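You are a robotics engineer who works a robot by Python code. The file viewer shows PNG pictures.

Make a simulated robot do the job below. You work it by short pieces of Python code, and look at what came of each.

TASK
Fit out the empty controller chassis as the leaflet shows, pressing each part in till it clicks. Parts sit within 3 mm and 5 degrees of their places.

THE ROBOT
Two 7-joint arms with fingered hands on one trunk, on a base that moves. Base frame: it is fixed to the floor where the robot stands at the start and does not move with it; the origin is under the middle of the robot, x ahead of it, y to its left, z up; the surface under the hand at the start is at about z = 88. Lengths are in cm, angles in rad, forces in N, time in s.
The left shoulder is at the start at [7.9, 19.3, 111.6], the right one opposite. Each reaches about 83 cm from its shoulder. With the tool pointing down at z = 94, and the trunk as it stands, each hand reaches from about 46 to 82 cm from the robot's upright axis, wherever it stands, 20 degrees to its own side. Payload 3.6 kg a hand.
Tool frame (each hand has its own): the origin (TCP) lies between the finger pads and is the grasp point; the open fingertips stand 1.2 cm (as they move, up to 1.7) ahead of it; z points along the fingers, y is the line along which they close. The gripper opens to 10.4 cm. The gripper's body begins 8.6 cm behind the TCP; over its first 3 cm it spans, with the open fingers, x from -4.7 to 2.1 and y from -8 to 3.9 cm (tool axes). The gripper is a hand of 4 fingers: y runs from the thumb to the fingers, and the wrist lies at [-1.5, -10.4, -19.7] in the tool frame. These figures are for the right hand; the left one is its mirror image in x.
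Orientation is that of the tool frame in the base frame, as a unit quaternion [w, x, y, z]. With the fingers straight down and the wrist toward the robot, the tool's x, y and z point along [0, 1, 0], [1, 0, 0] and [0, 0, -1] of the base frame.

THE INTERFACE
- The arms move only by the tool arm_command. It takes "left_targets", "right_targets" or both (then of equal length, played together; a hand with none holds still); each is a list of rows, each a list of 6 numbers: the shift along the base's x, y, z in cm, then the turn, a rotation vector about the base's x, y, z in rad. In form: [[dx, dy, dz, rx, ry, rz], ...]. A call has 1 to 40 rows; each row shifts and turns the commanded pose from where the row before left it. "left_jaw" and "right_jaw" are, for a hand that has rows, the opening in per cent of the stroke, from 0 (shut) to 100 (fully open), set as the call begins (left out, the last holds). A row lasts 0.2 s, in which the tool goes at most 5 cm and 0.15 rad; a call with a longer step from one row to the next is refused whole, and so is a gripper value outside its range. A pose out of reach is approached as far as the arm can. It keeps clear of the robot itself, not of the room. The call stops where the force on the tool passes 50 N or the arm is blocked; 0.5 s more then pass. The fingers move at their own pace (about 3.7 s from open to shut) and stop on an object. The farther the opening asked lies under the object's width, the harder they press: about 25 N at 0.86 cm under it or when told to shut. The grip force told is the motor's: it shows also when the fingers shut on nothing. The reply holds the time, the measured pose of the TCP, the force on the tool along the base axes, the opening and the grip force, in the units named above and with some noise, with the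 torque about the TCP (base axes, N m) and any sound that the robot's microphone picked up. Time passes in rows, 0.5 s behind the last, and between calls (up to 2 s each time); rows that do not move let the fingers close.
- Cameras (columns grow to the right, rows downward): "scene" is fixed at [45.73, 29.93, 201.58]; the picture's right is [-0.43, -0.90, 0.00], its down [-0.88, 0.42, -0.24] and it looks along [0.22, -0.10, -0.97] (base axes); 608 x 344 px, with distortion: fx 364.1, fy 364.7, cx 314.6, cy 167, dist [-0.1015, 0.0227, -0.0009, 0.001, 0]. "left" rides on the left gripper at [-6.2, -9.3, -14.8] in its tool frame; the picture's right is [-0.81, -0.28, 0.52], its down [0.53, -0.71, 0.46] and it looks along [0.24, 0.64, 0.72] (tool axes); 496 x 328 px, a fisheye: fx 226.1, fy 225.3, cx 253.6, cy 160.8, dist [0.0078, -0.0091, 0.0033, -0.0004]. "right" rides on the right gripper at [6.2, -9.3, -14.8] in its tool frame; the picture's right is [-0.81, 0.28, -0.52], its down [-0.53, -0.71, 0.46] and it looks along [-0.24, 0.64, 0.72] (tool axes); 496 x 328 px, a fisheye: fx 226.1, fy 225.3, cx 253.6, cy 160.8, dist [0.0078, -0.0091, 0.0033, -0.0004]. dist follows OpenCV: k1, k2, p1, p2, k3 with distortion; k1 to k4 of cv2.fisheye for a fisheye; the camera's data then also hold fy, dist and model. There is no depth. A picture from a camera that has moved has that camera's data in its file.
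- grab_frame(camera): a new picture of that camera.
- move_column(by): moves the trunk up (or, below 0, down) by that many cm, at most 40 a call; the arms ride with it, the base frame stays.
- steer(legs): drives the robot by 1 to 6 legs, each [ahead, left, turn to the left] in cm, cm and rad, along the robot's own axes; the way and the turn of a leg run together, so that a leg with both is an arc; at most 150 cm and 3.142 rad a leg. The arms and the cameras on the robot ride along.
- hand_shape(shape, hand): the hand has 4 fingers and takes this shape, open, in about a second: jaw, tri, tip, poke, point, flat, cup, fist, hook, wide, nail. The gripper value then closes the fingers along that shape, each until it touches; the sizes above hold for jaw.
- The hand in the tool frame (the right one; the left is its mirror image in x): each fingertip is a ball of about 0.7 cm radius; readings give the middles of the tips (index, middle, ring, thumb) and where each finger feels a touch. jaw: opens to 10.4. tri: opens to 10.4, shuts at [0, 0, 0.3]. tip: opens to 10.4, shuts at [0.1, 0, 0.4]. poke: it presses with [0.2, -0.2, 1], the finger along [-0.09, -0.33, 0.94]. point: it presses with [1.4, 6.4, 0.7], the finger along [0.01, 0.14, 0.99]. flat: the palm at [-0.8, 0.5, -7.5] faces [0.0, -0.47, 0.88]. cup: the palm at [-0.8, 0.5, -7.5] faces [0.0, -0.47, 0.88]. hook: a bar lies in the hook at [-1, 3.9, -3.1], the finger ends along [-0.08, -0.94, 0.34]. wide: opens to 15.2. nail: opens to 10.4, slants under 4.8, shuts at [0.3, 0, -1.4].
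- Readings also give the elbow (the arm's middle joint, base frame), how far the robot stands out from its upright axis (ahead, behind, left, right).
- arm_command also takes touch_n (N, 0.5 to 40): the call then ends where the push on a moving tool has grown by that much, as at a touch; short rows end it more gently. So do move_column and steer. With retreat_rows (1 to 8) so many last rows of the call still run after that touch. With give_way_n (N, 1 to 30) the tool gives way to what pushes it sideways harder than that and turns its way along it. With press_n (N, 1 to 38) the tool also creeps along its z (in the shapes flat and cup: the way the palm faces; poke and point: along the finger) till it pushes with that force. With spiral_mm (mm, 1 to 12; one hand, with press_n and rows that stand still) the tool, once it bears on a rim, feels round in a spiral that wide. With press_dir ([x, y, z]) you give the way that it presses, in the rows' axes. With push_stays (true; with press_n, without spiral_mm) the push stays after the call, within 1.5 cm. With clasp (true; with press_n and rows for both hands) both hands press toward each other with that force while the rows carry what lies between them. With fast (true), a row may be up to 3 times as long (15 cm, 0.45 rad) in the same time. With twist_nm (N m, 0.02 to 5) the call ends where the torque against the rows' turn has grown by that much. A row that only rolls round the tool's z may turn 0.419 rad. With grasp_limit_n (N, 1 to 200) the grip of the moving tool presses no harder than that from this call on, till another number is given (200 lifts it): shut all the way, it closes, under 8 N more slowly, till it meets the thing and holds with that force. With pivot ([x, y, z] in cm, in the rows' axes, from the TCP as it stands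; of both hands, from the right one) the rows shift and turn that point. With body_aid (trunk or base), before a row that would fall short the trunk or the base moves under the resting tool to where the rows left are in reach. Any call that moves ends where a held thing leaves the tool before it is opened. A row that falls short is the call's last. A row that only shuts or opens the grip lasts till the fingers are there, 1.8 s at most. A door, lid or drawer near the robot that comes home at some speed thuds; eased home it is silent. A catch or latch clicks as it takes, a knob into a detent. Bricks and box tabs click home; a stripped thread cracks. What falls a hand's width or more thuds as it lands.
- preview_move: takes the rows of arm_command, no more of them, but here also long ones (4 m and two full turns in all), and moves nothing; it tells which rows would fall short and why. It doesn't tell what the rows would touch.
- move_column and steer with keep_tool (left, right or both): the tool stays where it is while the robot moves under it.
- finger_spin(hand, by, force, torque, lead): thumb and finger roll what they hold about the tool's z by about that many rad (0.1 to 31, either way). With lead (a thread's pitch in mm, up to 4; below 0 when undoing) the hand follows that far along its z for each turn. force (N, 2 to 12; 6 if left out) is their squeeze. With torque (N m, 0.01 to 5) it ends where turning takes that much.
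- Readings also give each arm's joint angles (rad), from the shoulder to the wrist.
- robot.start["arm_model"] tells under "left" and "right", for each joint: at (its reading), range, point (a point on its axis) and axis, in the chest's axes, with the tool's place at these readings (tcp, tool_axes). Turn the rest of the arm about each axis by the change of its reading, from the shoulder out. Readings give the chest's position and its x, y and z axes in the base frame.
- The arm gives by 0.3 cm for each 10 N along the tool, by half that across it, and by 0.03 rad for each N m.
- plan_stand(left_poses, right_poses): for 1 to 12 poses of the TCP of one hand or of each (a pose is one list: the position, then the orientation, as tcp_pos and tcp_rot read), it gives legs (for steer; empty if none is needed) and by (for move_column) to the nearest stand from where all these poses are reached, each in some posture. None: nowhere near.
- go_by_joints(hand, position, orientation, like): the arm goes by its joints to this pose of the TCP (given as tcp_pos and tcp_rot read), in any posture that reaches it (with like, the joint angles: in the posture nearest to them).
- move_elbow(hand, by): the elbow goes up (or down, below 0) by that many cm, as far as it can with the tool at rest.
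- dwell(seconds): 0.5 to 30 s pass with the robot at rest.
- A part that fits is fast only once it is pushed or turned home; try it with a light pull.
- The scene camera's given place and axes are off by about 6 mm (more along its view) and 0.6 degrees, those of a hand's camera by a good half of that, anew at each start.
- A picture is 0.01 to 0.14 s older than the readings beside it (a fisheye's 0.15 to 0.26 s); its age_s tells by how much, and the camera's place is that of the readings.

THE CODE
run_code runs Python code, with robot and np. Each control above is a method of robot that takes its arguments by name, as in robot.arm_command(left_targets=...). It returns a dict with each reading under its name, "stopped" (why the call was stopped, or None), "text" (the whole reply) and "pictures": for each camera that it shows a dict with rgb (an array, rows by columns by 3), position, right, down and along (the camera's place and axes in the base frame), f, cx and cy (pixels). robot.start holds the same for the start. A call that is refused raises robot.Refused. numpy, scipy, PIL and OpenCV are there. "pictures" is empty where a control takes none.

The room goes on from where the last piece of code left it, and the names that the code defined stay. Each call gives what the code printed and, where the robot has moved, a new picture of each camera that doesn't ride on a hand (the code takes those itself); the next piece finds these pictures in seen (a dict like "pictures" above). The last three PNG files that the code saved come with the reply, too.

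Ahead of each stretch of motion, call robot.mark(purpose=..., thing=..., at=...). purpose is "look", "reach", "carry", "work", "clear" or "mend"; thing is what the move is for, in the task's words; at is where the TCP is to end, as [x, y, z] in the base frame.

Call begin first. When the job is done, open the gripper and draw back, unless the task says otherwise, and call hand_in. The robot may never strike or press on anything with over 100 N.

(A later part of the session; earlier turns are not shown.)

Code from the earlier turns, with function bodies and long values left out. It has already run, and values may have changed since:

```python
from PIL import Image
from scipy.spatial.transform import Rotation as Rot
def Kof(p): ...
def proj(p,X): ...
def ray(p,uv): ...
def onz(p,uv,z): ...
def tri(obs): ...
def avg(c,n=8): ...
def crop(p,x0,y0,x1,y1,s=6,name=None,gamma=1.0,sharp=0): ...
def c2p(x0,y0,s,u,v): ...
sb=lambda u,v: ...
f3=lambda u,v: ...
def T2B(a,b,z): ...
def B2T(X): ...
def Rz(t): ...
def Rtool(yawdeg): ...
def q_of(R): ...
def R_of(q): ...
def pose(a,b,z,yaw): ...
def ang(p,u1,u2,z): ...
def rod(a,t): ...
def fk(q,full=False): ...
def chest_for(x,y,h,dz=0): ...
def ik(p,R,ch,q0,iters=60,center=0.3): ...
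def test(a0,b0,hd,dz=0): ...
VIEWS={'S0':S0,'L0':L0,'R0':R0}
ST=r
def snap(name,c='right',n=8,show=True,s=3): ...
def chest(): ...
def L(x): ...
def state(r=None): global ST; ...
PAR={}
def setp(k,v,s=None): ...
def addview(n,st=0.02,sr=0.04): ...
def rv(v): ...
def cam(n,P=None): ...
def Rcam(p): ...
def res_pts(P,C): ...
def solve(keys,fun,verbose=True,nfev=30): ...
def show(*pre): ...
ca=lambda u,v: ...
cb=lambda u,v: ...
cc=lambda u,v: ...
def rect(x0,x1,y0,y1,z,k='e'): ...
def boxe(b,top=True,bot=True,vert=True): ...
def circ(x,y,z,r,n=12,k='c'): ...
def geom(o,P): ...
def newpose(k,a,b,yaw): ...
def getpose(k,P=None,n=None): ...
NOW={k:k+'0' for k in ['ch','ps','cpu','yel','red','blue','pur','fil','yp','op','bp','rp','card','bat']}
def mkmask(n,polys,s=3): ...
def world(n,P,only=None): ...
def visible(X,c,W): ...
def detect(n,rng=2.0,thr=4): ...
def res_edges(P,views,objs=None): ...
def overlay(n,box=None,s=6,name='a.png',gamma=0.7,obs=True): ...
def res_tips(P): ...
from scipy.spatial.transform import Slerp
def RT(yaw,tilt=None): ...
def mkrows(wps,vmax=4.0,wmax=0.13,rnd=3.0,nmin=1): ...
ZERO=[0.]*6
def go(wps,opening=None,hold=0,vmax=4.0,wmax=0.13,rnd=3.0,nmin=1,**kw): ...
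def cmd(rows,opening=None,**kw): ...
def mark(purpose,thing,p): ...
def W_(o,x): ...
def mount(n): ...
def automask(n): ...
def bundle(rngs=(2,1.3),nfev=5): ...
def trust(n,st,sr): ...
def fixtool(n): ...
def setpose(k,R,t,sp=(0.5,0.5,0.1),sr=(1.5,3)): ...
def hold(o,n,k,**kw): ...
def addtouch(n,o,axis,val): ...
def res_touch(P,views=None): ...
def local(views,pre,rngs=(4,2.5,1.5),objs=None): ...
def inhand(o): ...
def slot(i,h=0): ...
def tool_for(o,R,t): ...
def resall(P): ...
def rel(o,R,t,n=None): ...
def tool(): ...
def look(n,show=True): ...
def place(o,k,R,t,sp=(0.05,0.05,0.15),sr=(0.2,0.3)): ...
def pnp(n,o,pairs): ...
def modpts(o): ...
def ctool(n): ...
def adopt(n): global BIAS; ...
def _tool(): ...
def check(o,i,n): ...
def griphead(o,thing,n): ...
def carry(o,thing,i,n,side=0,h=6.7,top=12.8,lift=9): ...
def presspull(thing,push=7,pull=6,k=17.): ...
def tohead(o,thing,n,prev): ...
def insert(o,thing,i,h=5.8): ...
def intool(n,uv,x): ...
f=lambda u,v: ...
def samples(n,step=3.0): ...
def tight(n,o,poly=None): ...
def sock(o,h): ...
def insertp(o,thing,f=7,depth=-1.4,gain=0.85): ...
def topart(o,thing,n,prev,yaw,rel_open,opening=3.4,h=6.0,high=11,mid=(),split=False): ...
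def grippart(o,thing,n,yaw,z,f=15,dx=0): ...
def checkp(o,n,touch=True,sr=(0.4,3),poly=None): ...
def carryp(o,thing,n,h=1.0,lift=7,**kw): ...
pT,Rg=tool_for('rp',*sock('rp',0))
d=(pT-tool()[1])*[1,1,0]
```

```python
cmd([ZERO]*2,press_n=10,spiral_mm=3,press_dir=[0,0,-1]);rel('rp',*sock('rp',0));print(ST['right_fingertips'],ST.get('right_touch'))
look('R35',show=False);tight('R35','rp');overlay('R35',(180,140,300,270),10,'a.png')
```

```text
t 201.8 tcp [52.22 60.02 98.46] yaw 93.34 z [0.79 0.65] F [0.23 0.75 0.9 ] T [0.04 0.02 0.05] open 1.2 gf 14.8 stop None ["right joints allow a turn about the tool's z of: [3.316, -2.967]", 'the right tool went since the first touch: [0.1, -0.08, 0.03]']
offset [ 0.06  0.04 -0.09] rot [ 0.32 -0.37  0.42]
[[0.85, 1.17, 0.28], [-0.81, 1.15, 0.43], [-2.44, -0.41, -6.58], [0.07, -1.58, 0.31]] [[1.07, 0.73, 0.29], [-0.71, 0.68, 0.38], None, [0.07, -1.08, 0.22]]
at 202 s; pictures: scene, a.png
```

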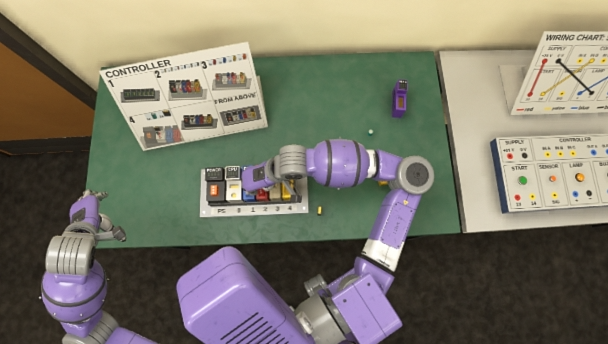

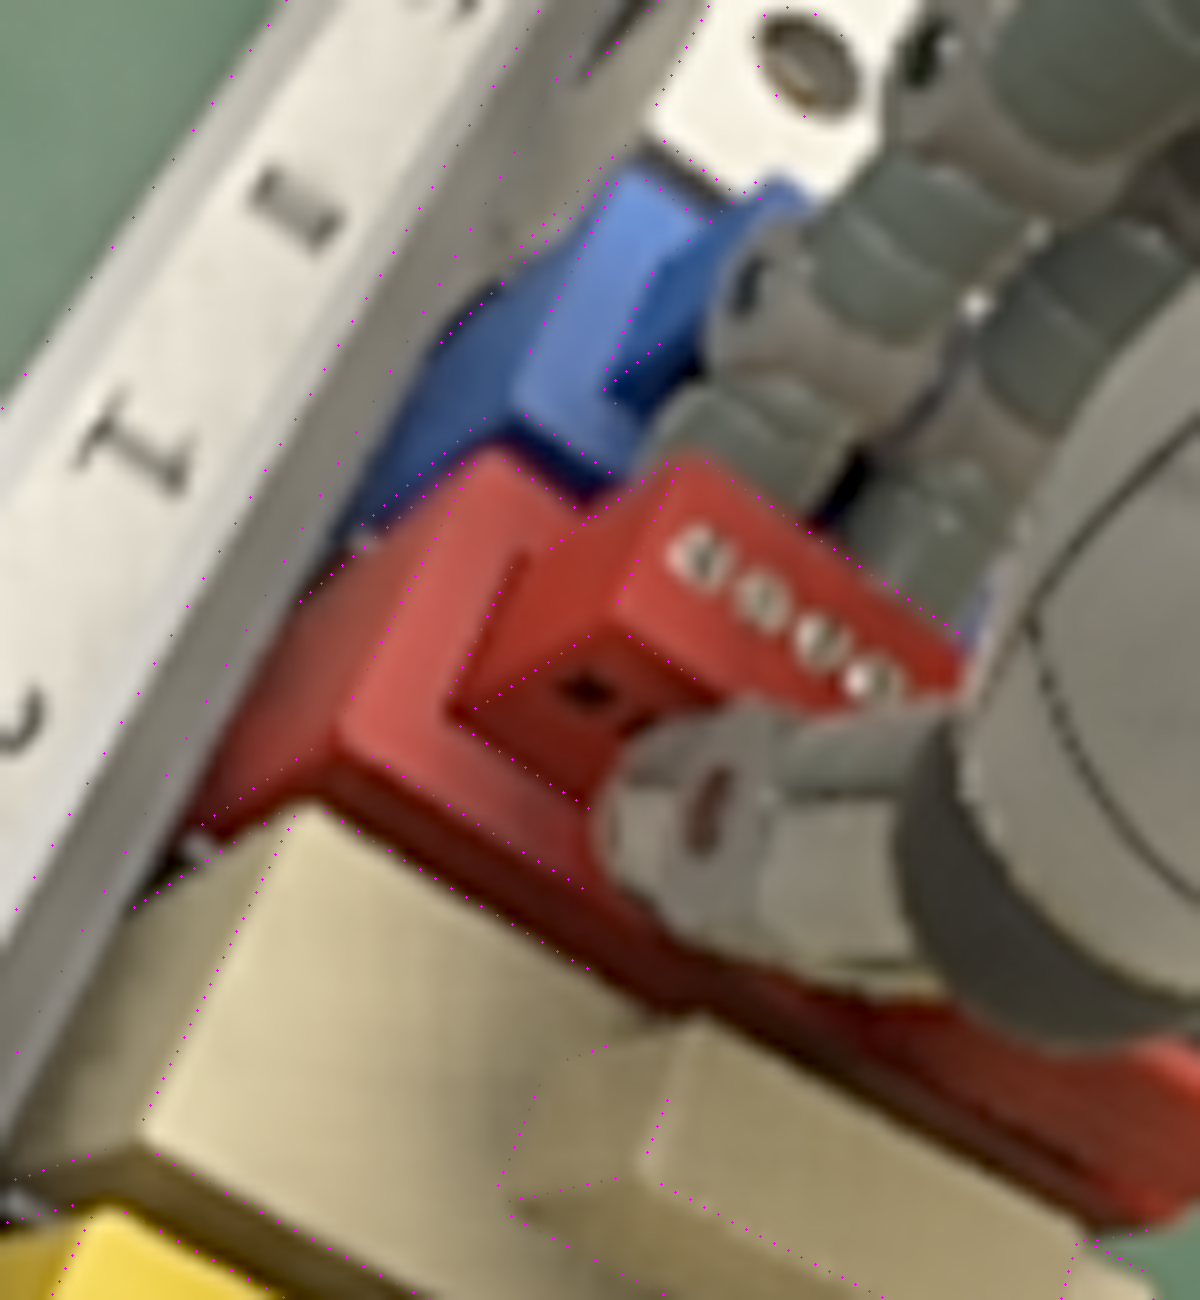

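```python
checkp('rp','R36',sr=(2,3))
a=[crop(VIEWS[n],215,180,285,235,12,sharp=0.8,gamma=0.6) for n in ['R33','R34','R36','R30']]
Image.fromarray(np.vstack([np.hstack(a[:2]),np.hstack(a[2:])])).save('b.png')
p=snap('L2','left',show=False);q=snap('S3','scene',show=False)
Image.fromarray(np.hstack([crop(p,426,120,496,210,10,sharp=1.0,gamma=0.7),crop(q,225,150,295,240,10,sharp=0.5,gamma=0.7)])).save('c.png')
```

```text
[[0.85, 1.17, 0.28], [-0.81, 1.15, 0.43], [-2.44, -0.41, -6.58], [0.07, -1.58, 0.31]] [[1.07, 0.73, 0.29], [-0.71, 0.68, 0.38], None, [0.07, -1.08, 0.22]] [0.01, -0.49, 4.55]
rms 0.6800781629984286 532
rpHR36. a=52.61±0.04 b=59.91±0.05 z=8.14±0.04 yaw=-1.01±0.73 rx=-0.40±1.01 ry=1.73±0.69
R36. t0=0.06±0.02 r0=0.10±0.04 t1=-0.05±0.02 r1=0.18±0.04 t2=0.06±0.01 r2=-0.12±0.04
bias [ 0.01  0.05 -0.04]
offset [-0.02 -0.02  0.01] rot [-0.42  1.72 -0.93]
(array([[-1.  , -0.07, -0.04],
       [-0.07,  1.  ,  0.02],
       [ 0.04,  0.02, -1.  ]]), array([-0.26, -0.23,  2.51])) [ 0.   -0.63]
at 202 s; pictures: a.png, b.png, c.png
```

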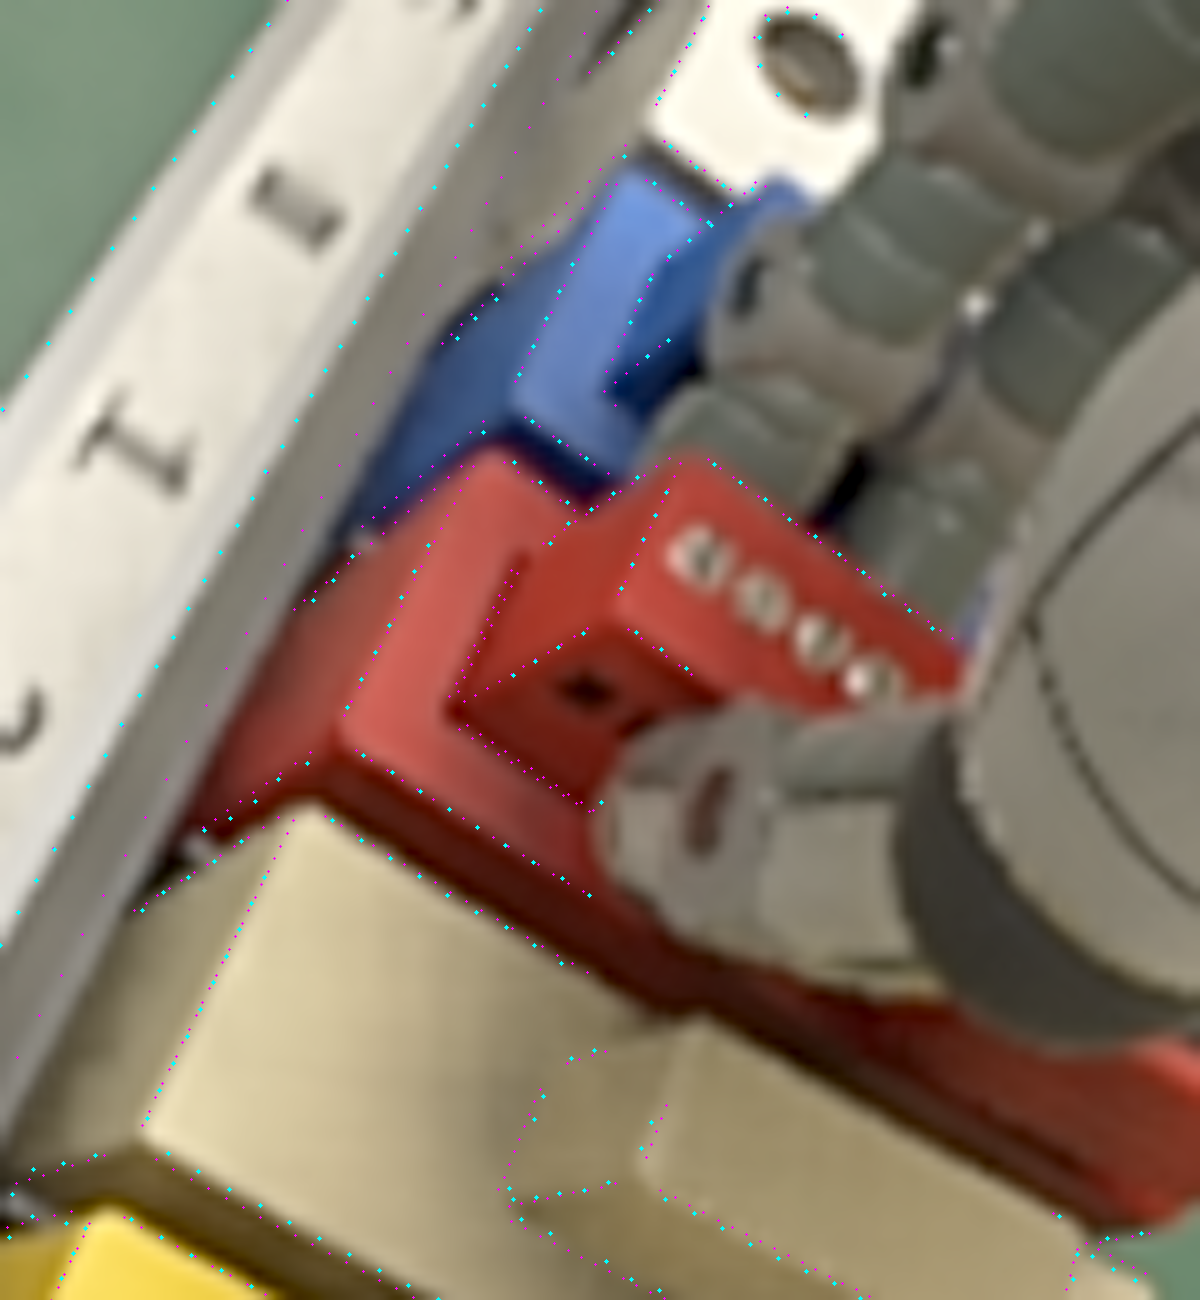

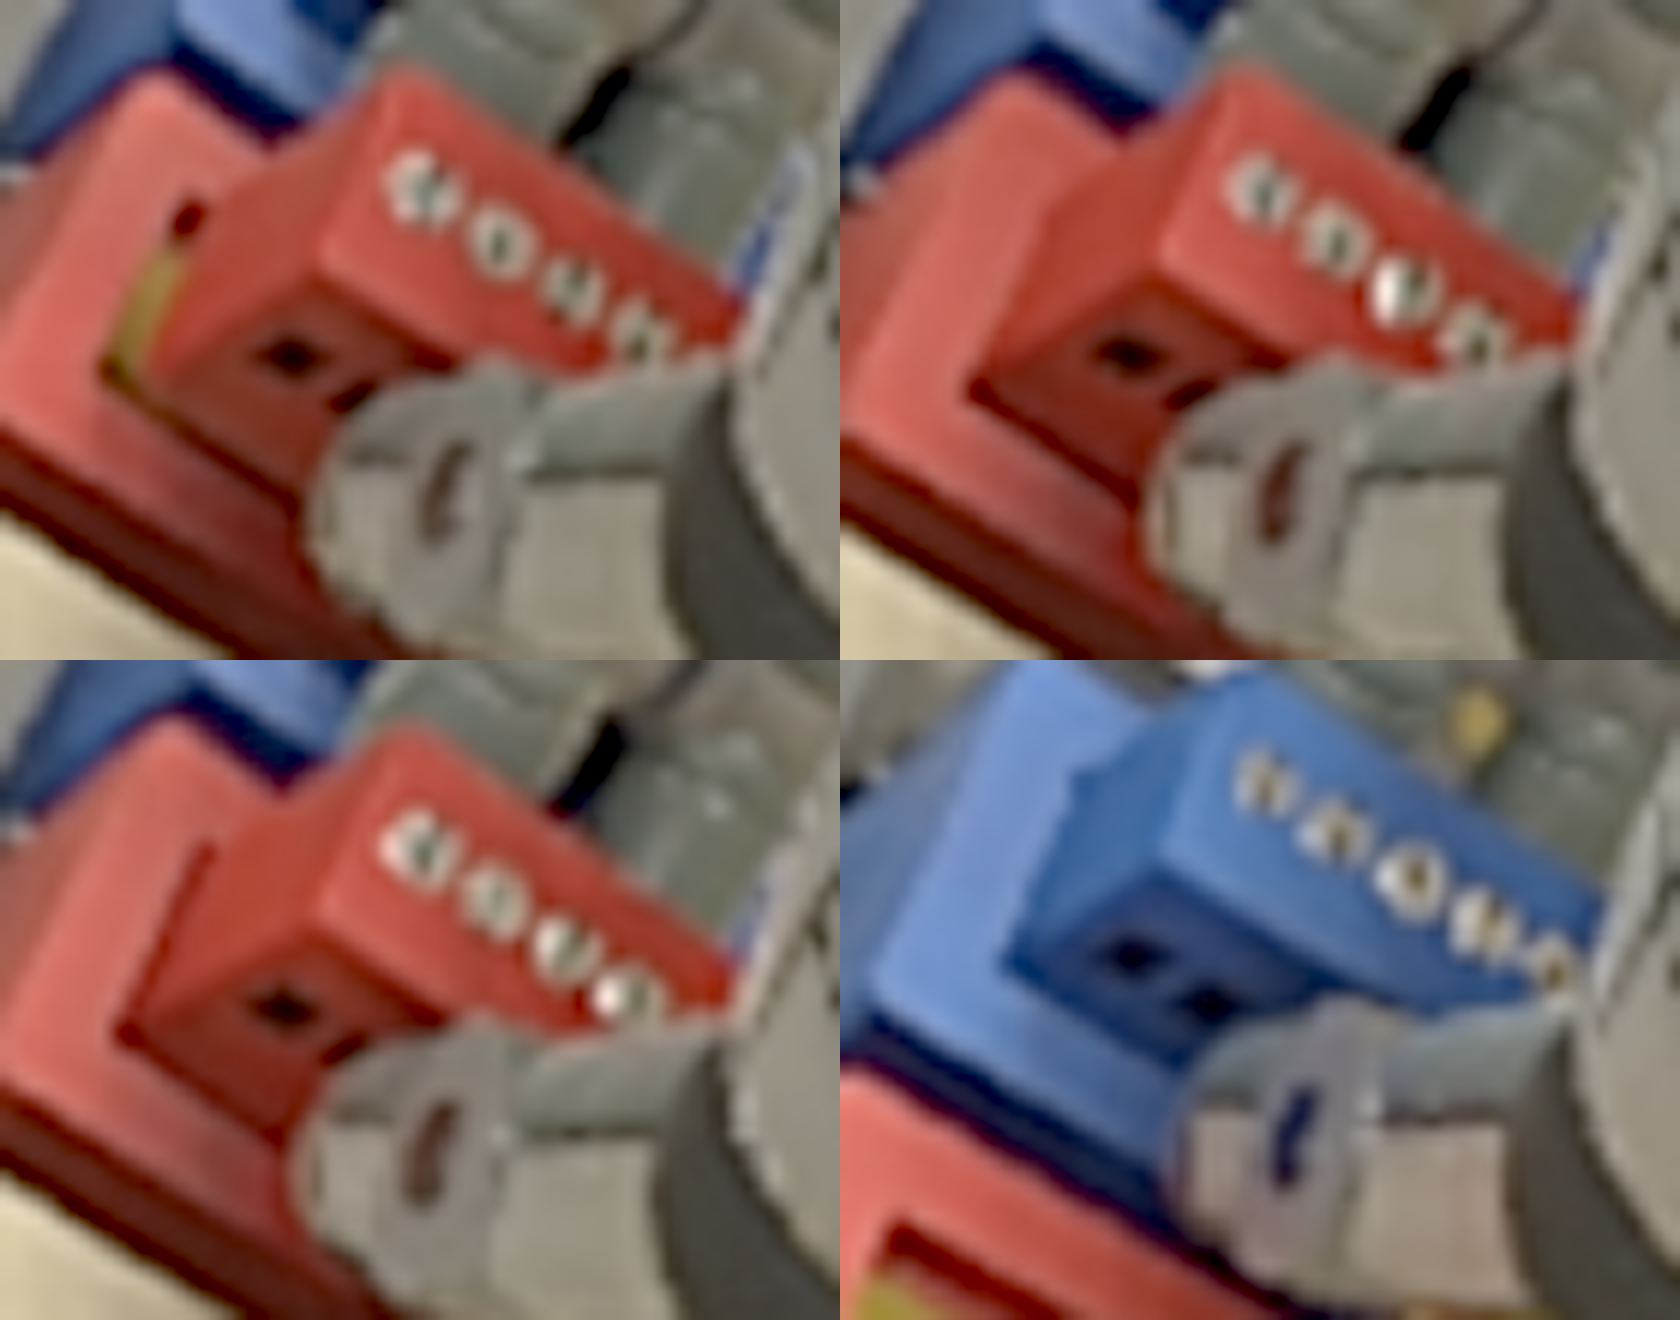

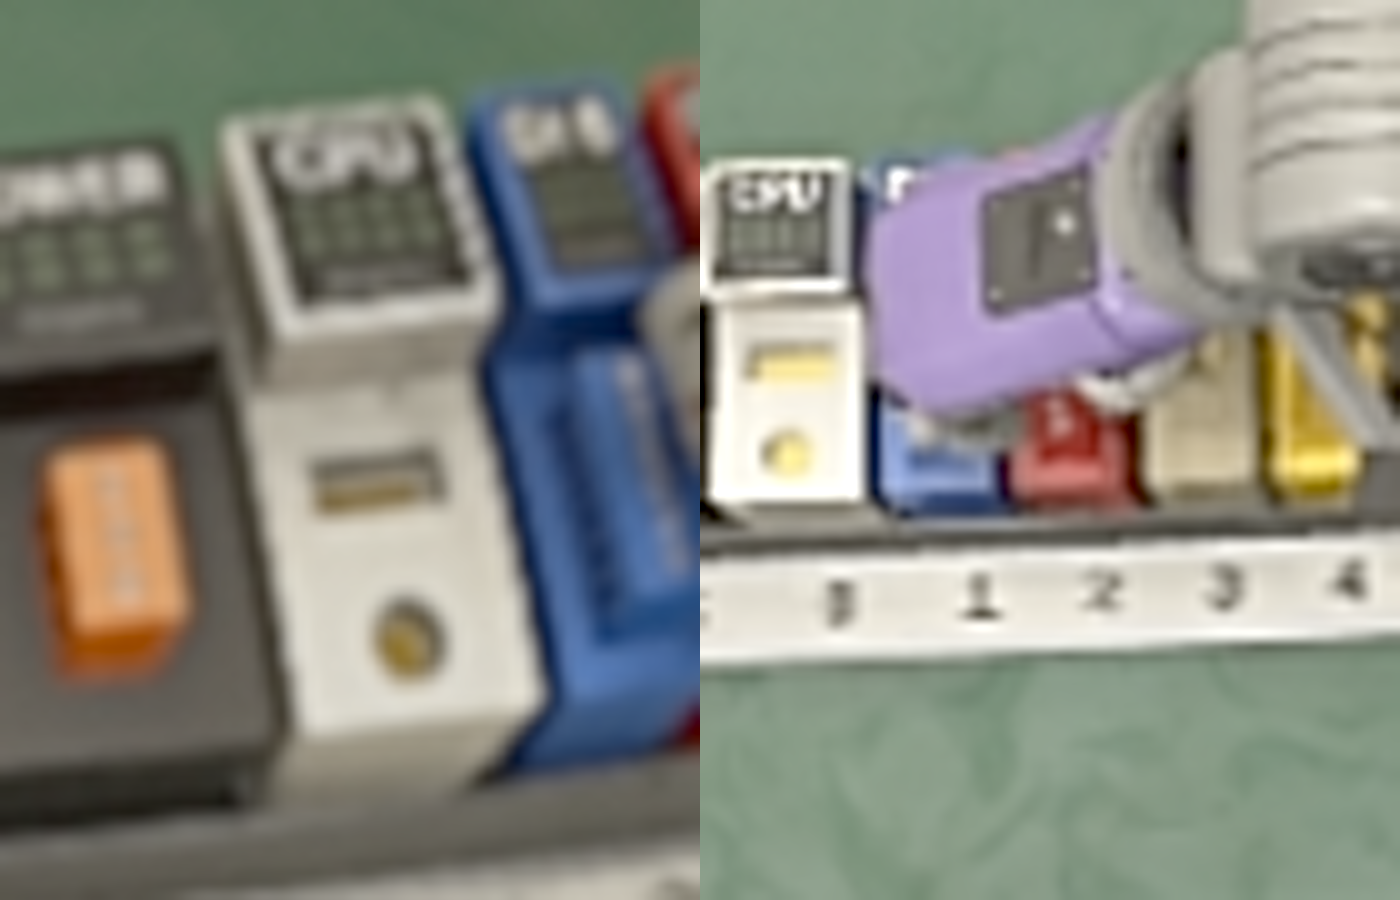

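```python
def where(dz=-2.55):
    F=B2T(ST.get('right_mean force',ST['right_force']));T=B2T(ST['right_torque'])*100
    print('F',F,'contact from TCP a,b:',round((dz*F[0]-T[1])/F[2],2),round((T[0]+dz*F[1])/F[2],2))
mark('work','red plug',tool()[1]-[0,0,0.7])
cmd([[0,0,-0.17,0,0,0]]*2+[ZERO]*4);where();rel('rp',*sock('rp',0));print(ST['right_fingertips'],ST.get('right_touch'))
```

```text
t 203.0 tcp [52.26 59.93 98.5 ] yaw 93.36 z [0.91 1.15] F [-0.35 -1.23  7.2 ] T [ 0.14 -0.08  0.  ] open 1.21 gf 15.2 stop None ["right joints allow a turn about the tool's z of: [2.793, -2.967]"]
F [ 0.02 -0.46  7.13] contact from TCP a,b: 1.13 2.16
offset [-0.05 -0.12 -0.05] rot [ 0.08  1.37 -0.78]
[[0.85, 1.17, 0.28], [-0.85, 1.11, 0.45], [-2.44, -0.41, -6.58], [0.07, -1.58, 0.31]] [[1.03, 0.79, 0.22], [-0.79, 0.76, 0.43], None, [0.16, -1.12, 0.31]]
at 203 s; pictures: scene
```

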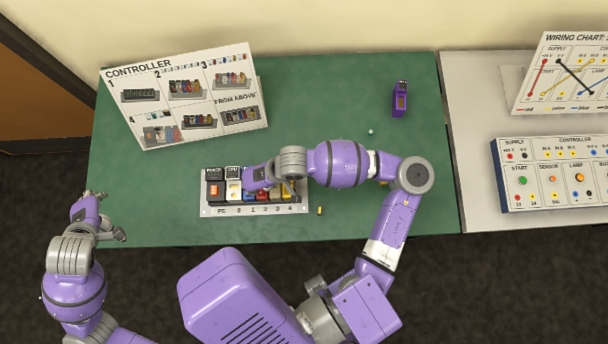

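```python
Rs,ts=sock('rp',0.4);Rtl=rv(np.radians([7.,0,0]))@Rs
pT,Rg=tool_for('rp',Rtl,ts)
mark('mend','red plug',pT)
go([(pT+[0,0,0.33],Rg)],vmax=0.5,wmax=0.04,hold=3)
checkp('rp','R37',sr=(1.5,2))
```

```text
t 204.9 tcp [52.38 59.83 98.87] yaw 93.80 z [1.82 7.24] F [ 0.04 -0.09  0.8 ] T [-0.02  0.   -0.01] open 1.21 gf 14.7 stop None ["right joints allow a turn about the tool's z of: [3.142, -3.142]"]
[[0.92, 1.36, 0.37], [-0.8, 1.22, 0.34], [-2.44, -0.41, -6.58], [0.13, -1.55, 0.31]] [[0.97, 0.84, 0.29], [-0.8, 0.68, 0.42], None, [-0.01, -1.01, 0.33]] [0.13, -0.42, 0.11]
rms 0.6986276493816159 564
rpHR37. a=52.61±0.03 b=59.90±0.05 z=8.57±0.03 yaw=0.50±0.65 rx=4.77±0.91 ry=0.78±0.62
R37. t0=-0.01±0.01 r0=0.04±0.04 t1=-0.08±0.02 r1=-0.01±0.03 t2=0.10±0.01 r2=-0.13±0.04
bias [-0.04  0.11 -0.03]
offset [-0.03 -0.04  0.43] rot [4.77 0.77 0.58]
(array([[-1.  , -0.05, -0.05],
       [-0.06,  1.  ,  0.04],
       [ 0.04,  0.04, -1.  ]]), array([-0.26, -0.29,  2.43])) [0.   1.47]
at 205 s; pictures: scene, a.png
```

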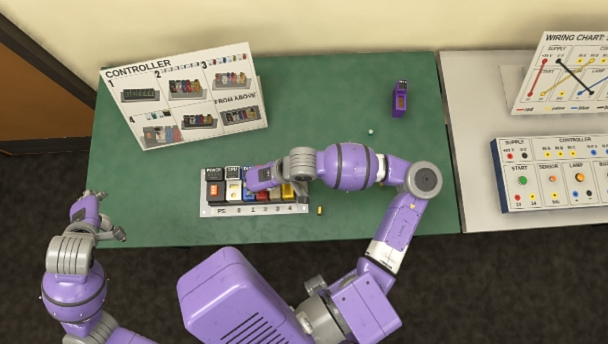

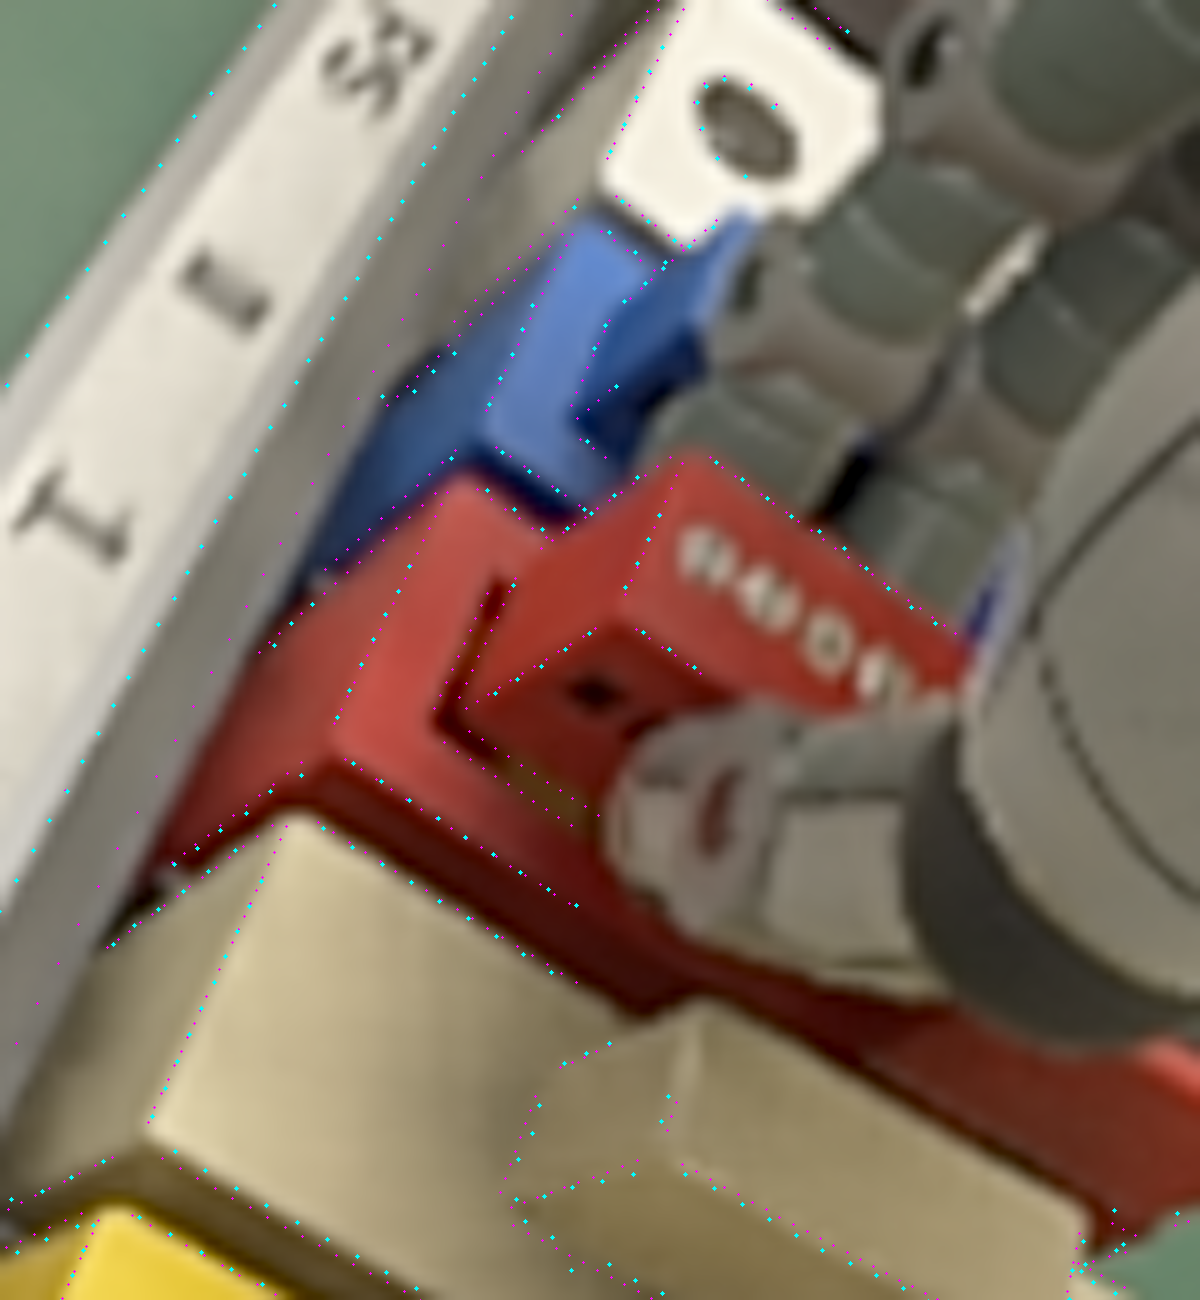

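```python
mark('work','red plug',tool()[1]-[0,0,1.1])
cmd([[-0.05,-0.05,-0.1,0,0,0]]+[[0,0,-0.2,0,0,0]]*8,touch_n=7);rel('rp',*sock('rp',0));print(ST['right_fingertips'],ST.get('right_touch'))
look('R38',show=False);tight('R38','rp');trust('R38',0.1,0.12);local(['R38'],['R38'],rngs=(2,1.3),objs=[o for o in NOW if o!='rp']);adopt('R38');rel('rp',*sock('rp',0));overlay('R38',(180,140,300,270),10,'a.png',obs=False)
```

```text
t 207.0 tcp [52.28 59.93 98.16] yaw 93.70 z [1.97 7.62] F [0.08 0.58 1.4 ] T [ 0.08  0.01 -0.02] open 1.21 gf 14.8 stop stopped in row 8 (right hand): the force on the tool changed by as much as was asked; the commanded pose now lies on the row's line, as far along as the tool got ["right joints allow a turn about the tool's z of: [2.618, -3.142]", "stopped in row 8 (right hand): the force on the tool changed by as much as was asked; the commanded pose now lies on the row's line, as far along as the tool got"]
offset [-0.03  0.15 -0.32] rot [5.15 0.44 0.55]
[[0.92, 1.36, 0.37], [-0.8, 1.22, 0.34], [-2.44, -0.41, -6.58], [0.13, -1.55, 0.31]] [[0.98, 0.76, 0.25], [-0.8, 0.69, 0.32], None, [0.01, -1.02, 0.31]]
rms 0.6984908791079126 527
R38. t0=-0.04±0.01 r0=0.13±0.04 t1=0.02±0.01 r1=0.10±0.03 t2=0.02±0.01 r2=-0.16±0.04
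bias [-0.03 -0.05 -0.09]
offset [-0.01 -0.05 -0.4 ] rot [5.27 0.59 0.44]
at 207 s; pictures: scene, a.png
```

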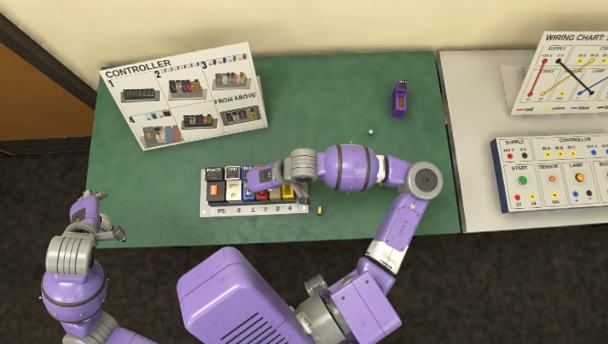

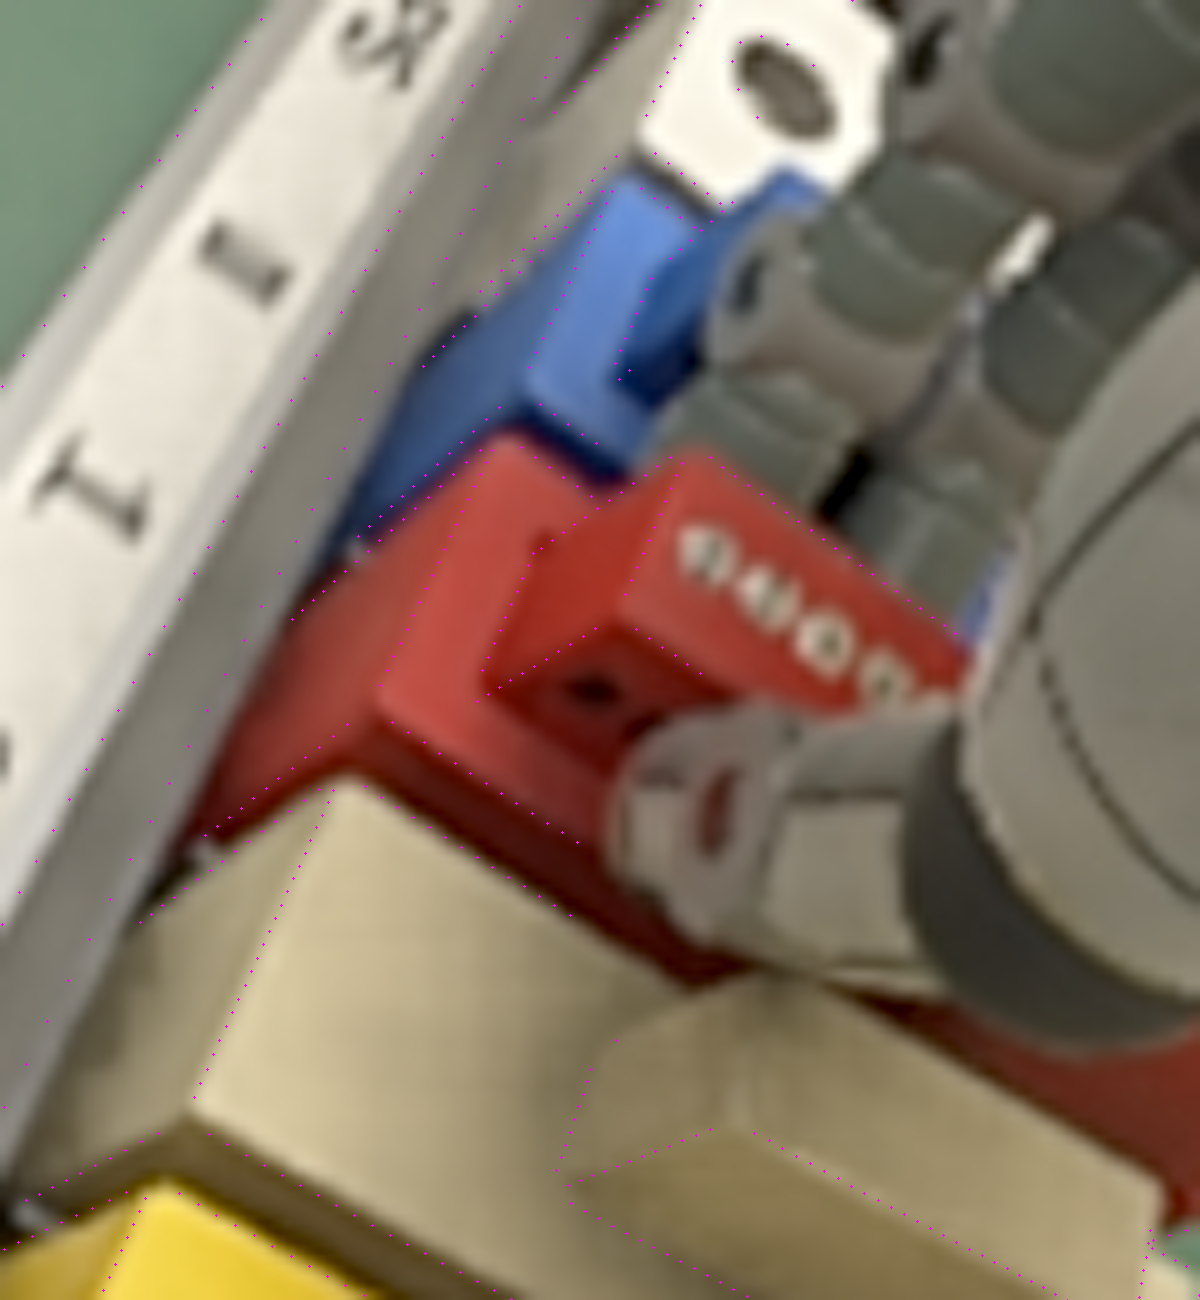

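```python
Rs,ts=sock('rp',0);p0=tool()[1];pT=ts+[0,0,4.6]
mark('mend','red plug',pT)
cmd([ZERO],opening=2.2);print(ST['right_fingertips'],ST.get('right_touch'))
go([(p0+[0,0,1.7],None),(pT,RT(90))],vmax=1.0,wmax=0.08,rnd=0.4)
place('rp','rp1',*sock('rp',-0.45),sp=(0.1,0.1,0.3),sr=(4,2))
cmd([ZERO],opening=0,grasp_limit_n=10);print(ST['right_fingertips'],ST.get('right_touch'))
look('R39',show=False);trust('R39',0.1,0.12);local(['R39'],['R39','rp1'],rngs=(2,1.3));adopt('R39');rel('rp',*sock('rp',0));print(tool()[1]-ts);overlay('R39',(180,140,300,270),10,'a.png')
```

```text
t 208.5 tcp [52.35 59.87 98.15] yaw 93.70 z [2.   7.51] F [-0.65  2.33  3.3 ] T [-0.03 -0.02 -0.08] open 2.09 gf 0.0 stop None ["right joints allow a turn about the tool's z of: [2.618, -3.142]"]
[[0.96, 1.74, 0.4], [-0.9, 1.48, 0.37], [-2.44, -0.41, -6.58], [0.28, -1.68, 0.2]] [None, [-0.75, 2.84, 0.27], None, [-0.19, -2.97, -0.84]]
t 210.3 tcp [ 52.53  59.95 100.39] yaw 90.54 z [-0.09 -0.14] F [ 1.03 -0.65  0.3 ] T [-0.02  0.02  0.  ] open 2.28 gf 0.1 stop None ["right joints allow a turn about the tool's z of: [3.316, -2.967]"]
t 211.8 tcp [ 52.56  59.94 100.38] yaw 90.54 z [-0.09 -0.14] F [ 0.35 -0.83  1.1 ] T [-0.02  0.   -0.02] open 0.0 gf 3.4 stop None ["right joints allow a turn about the tool's z of: [3.316, -2.967]"]
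[[0.83, 0.27, 0.38], [-0.91, 0.33, 0.29], [-2.49, -0.75, -5.85], [-0.03, -0.52, 0.25]] None
rms 0.6006003501369908 560
R39. t0=0.04±0.02 r0=0.01±0.04 t1=-0.07±0.02 r1=0.14±0.04 t2=0.06±0.01 r2=-0.06±0.04
rp1. a=52.66±0.05 b=59.91±0.09 z=7.68±0.16 yaw=0.40±0.95 rx=-0.69±1.48 ry=-0.77±1.19
bias [-0.03  0.08 -0.01]
offset [ 0.03 -0.02 -0.46] rot [-0.7  -0.77  0.47]
[-0.08 -0.16  4.46]
at 212 s; pictures: scene, a.png
```

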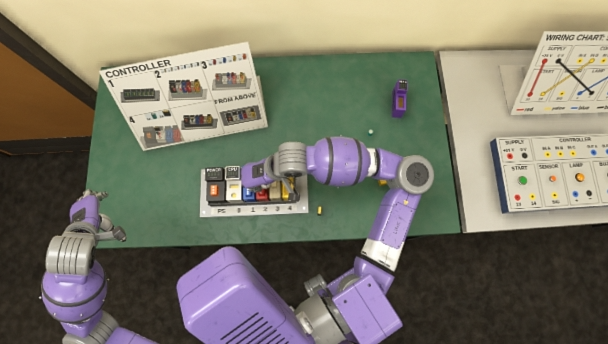

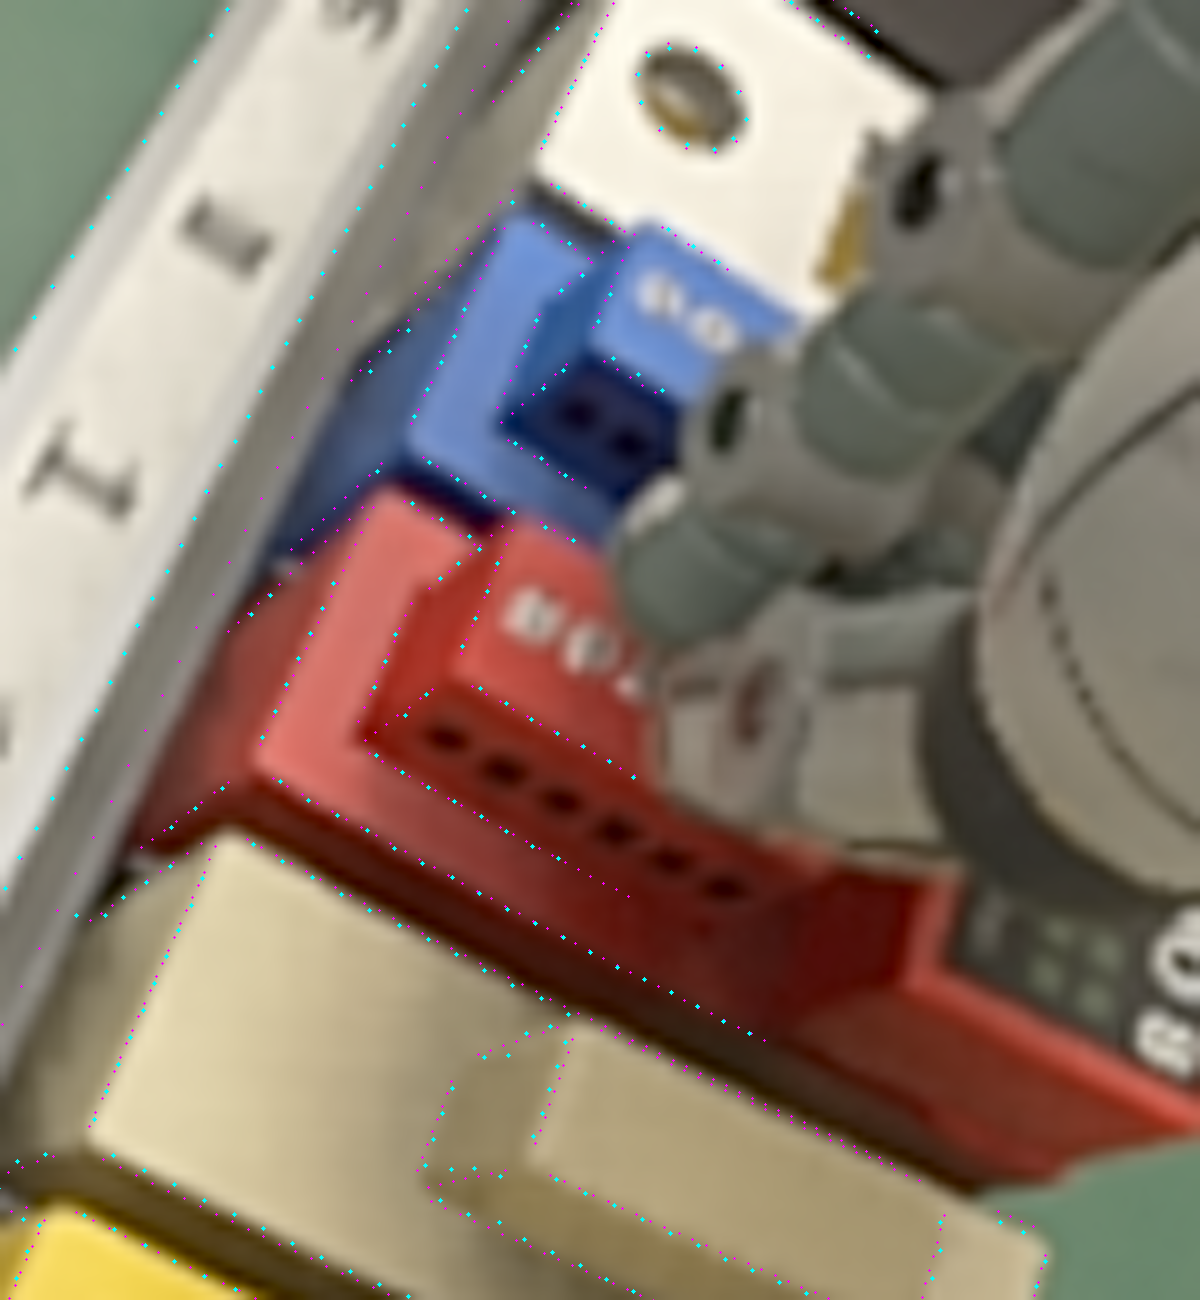

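```python
mark('work','red plug',ts+[0,0,3.0])
cmd([[0.05,0.12,-0.3,0,0,0],[0,0,-0.4,0,0,0]]+[[0,0,-0.25,0,0,0]]*6,touch_n=9);print(tool()[1]-ts,ST['right_fingertips'],ST.get('right_touch'))
```

```text
t 213.7 tcp [52.42 59.85 99.54] yaw 90.54 z [-0.07 -0.25] F [-0.99  0.56  0.7 ] T [-0.01  0.03  0.  ] open 0.0 gf 9.7 stop stopped in row 7 (right hand): the force on the tool changed by as much as was asked; the commanded pose now lies on the row's line, as far along as the tool got ["right joints allow a turn about the tool's z of: [3.316, -2.967]", 'heard: snap', "stopped in row 7 (right hand): the force on the tool changed by as much as was asked; the commanded pose now lies on the row's line, as far along as the tool got"]
[-0.24  0.    3.52] [[0.87, 0.24, 0.39], [-1.0, 0.16, 0.3], [-2.49, -0.54, -6.38], [0.06, -0.44, 0.29]] None
at 214 s; pictures: scene
```

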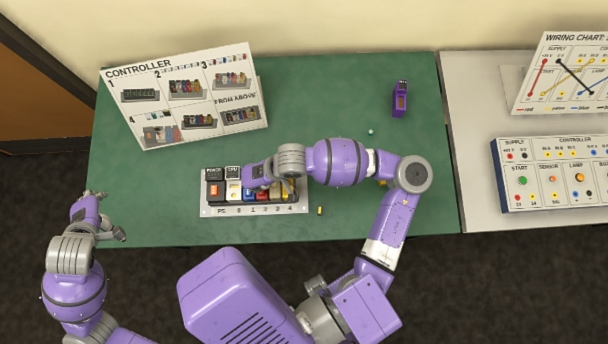

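```python
cmd([[0,0,-0.25,0,0,0]]*2+[ZERO]*2);print(tool()[1]-ts,ST['right_fingertips'],ST.get('right_touch'))
place('rp','rp2',*sock('rp',-0.6),sp=(0.03,0.03,0.3),sr=(0.5,1))
look('R40',show=False);trust('R40',0.1,0.12);local(['R40'],['R40','rp2'],rngs=(2,1.3));adopt('R40');rel('rp',*sock('rp',0));print(tool()[1]-ts);overlay('R40',(180,140,300,270),10,'a.png')
```

```text
t 214.6 tcp [52.44 59.88 99.5 ] yaw 90.43 z [ 0.02 -0.11] F [ 0.41 -2.   10.8 ] T [-0.03  0.03 -0.04] open 0.0 gf 10.5 stop None ["right joints allow a turn about the tool's z of: [3.316, -2.967]"]
[-0.22  0.02  3.48] [[0.79, 0.28, 0.39], [-1.0, 0.16, 0.3], [-2.49, -0.49, -6.43], [0.03, -0.38, 0.14]] [None, None, None, [0.09, -0.28, 0.64]]
rms 0.6022232144952429 565
R40. t0=0.05±0.02 r0=0.00±0.04 t1=-0.02±0.02 r1=0.18±0.04 t2=0.02±0.01 r2=-0.07±0.04
rp2. a=52.63±0.02 b=59.94±0.03 z=7.53±0.07 yaw=-0.21±0.77 rx=-0.06±0.46 ry=-0.06±0.43
bias [-0.01  0.02 -0.01]
offset [-0.   0.  -0.6] rot [-0.06 -0.06 -0.14]
[-0.07  0.04  3.44]
at 215 s; pictures: scene, a.png
```

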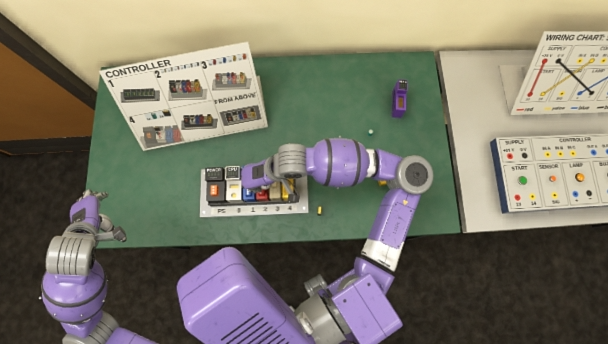

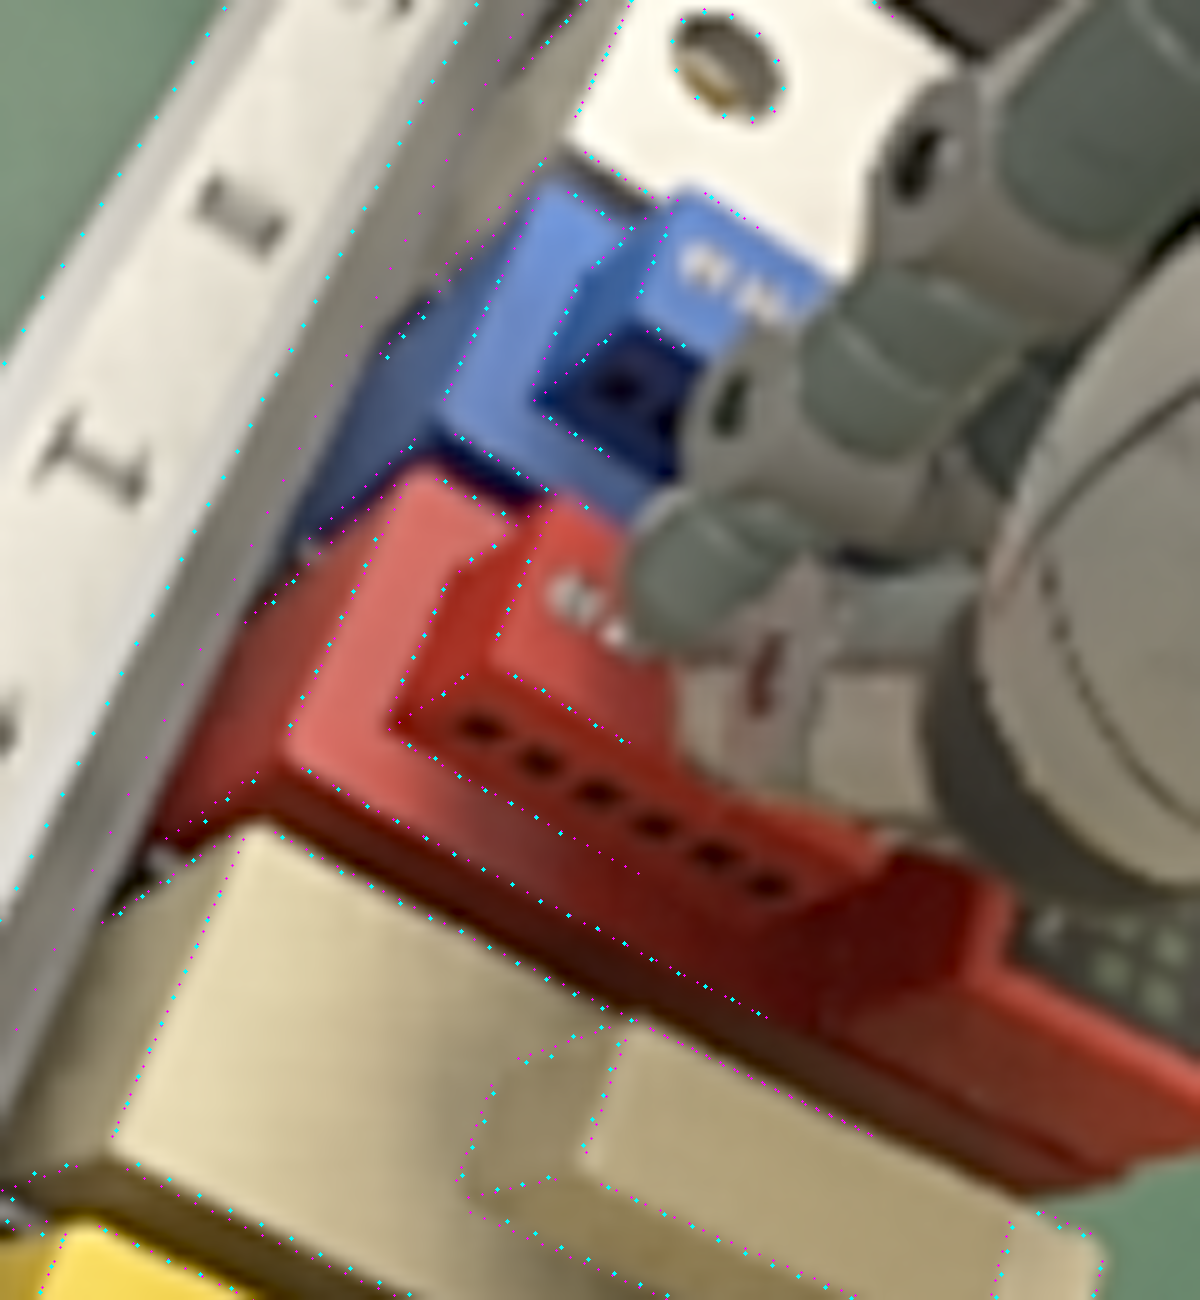

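```python
p0=tool()[1];g=W_('yp',[-0.85,0,6.0]);yw=PAR['yp0.yaw']+90
wps=[(p0+[0,0,3.5],None),(g+[0,0,5.5],RT(yw)),(g+[0,0,0.5],None)]
tx=robot.preview_move(right_targets=mkrows(wps+[(g-[0,0,3.8],None)],rnd=2))['text'];print(tx);assert tx.startswith('every')
mark('reach','yellow plug',g)
go(wps,rnd=2.0,opening=6)
state(robot.hand_shape(shape='tip',hand='right'));print(ST['right_fingertips'])
n='R41';look(n,show=False);trust(n,0.1,0.1);local([n],[n,'yp0'],rngs=(3,2,1.3));adopt(n);overlay(n,None,3,'b.png')
```

```text
every row is in reach
right fingertips at the last pose, as now bent (base frame): [[60.0, 0.5, 89.2], [59.5, -1.1, 89.3], [58.5, -2.6, 96.1], [59.1, -0.1, 89.4]]
t 218.0 tcp [55.06 22.84 93.77] yaw 11.93 z [-0.36  0.06] F [0.25 0.43 0.1 ] T [ 0.01  0.   -0.01] open 5.85 gf 0.0 stop None ["right joints allow a turn about the tool's z of: [1.396, -2.443]"]
t 218.9 tcp [55.07 22.85 93.81] yaw 11.93 z [-0.26  0.  ] F [-0.42 -0.29 -0.2 ] T [ 0.    0.   -0.03] open 10.39 gf 0.1 stop None []
[[0.09, 5.94, 0.23], [-0.87, -0.33, -4.16], [-2.52, -0.68, -5.59], [0.04, -5.9, 0.23]]
rms 0.4516522474463513 206
R41. t0=-0.15±0.04 r0=0.02±0.05 t1=-0.07±0.03 r1=-0.13±0.06 t2=0.07±0.02 r2=-0.05±0.05
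yp0. a=55.02±0.03 b=22.04±0.03 yaw=-78.36±0.51
bias [ 0.03  0.12 -0.08]
at 219 s; pictures: scene, b.png
```

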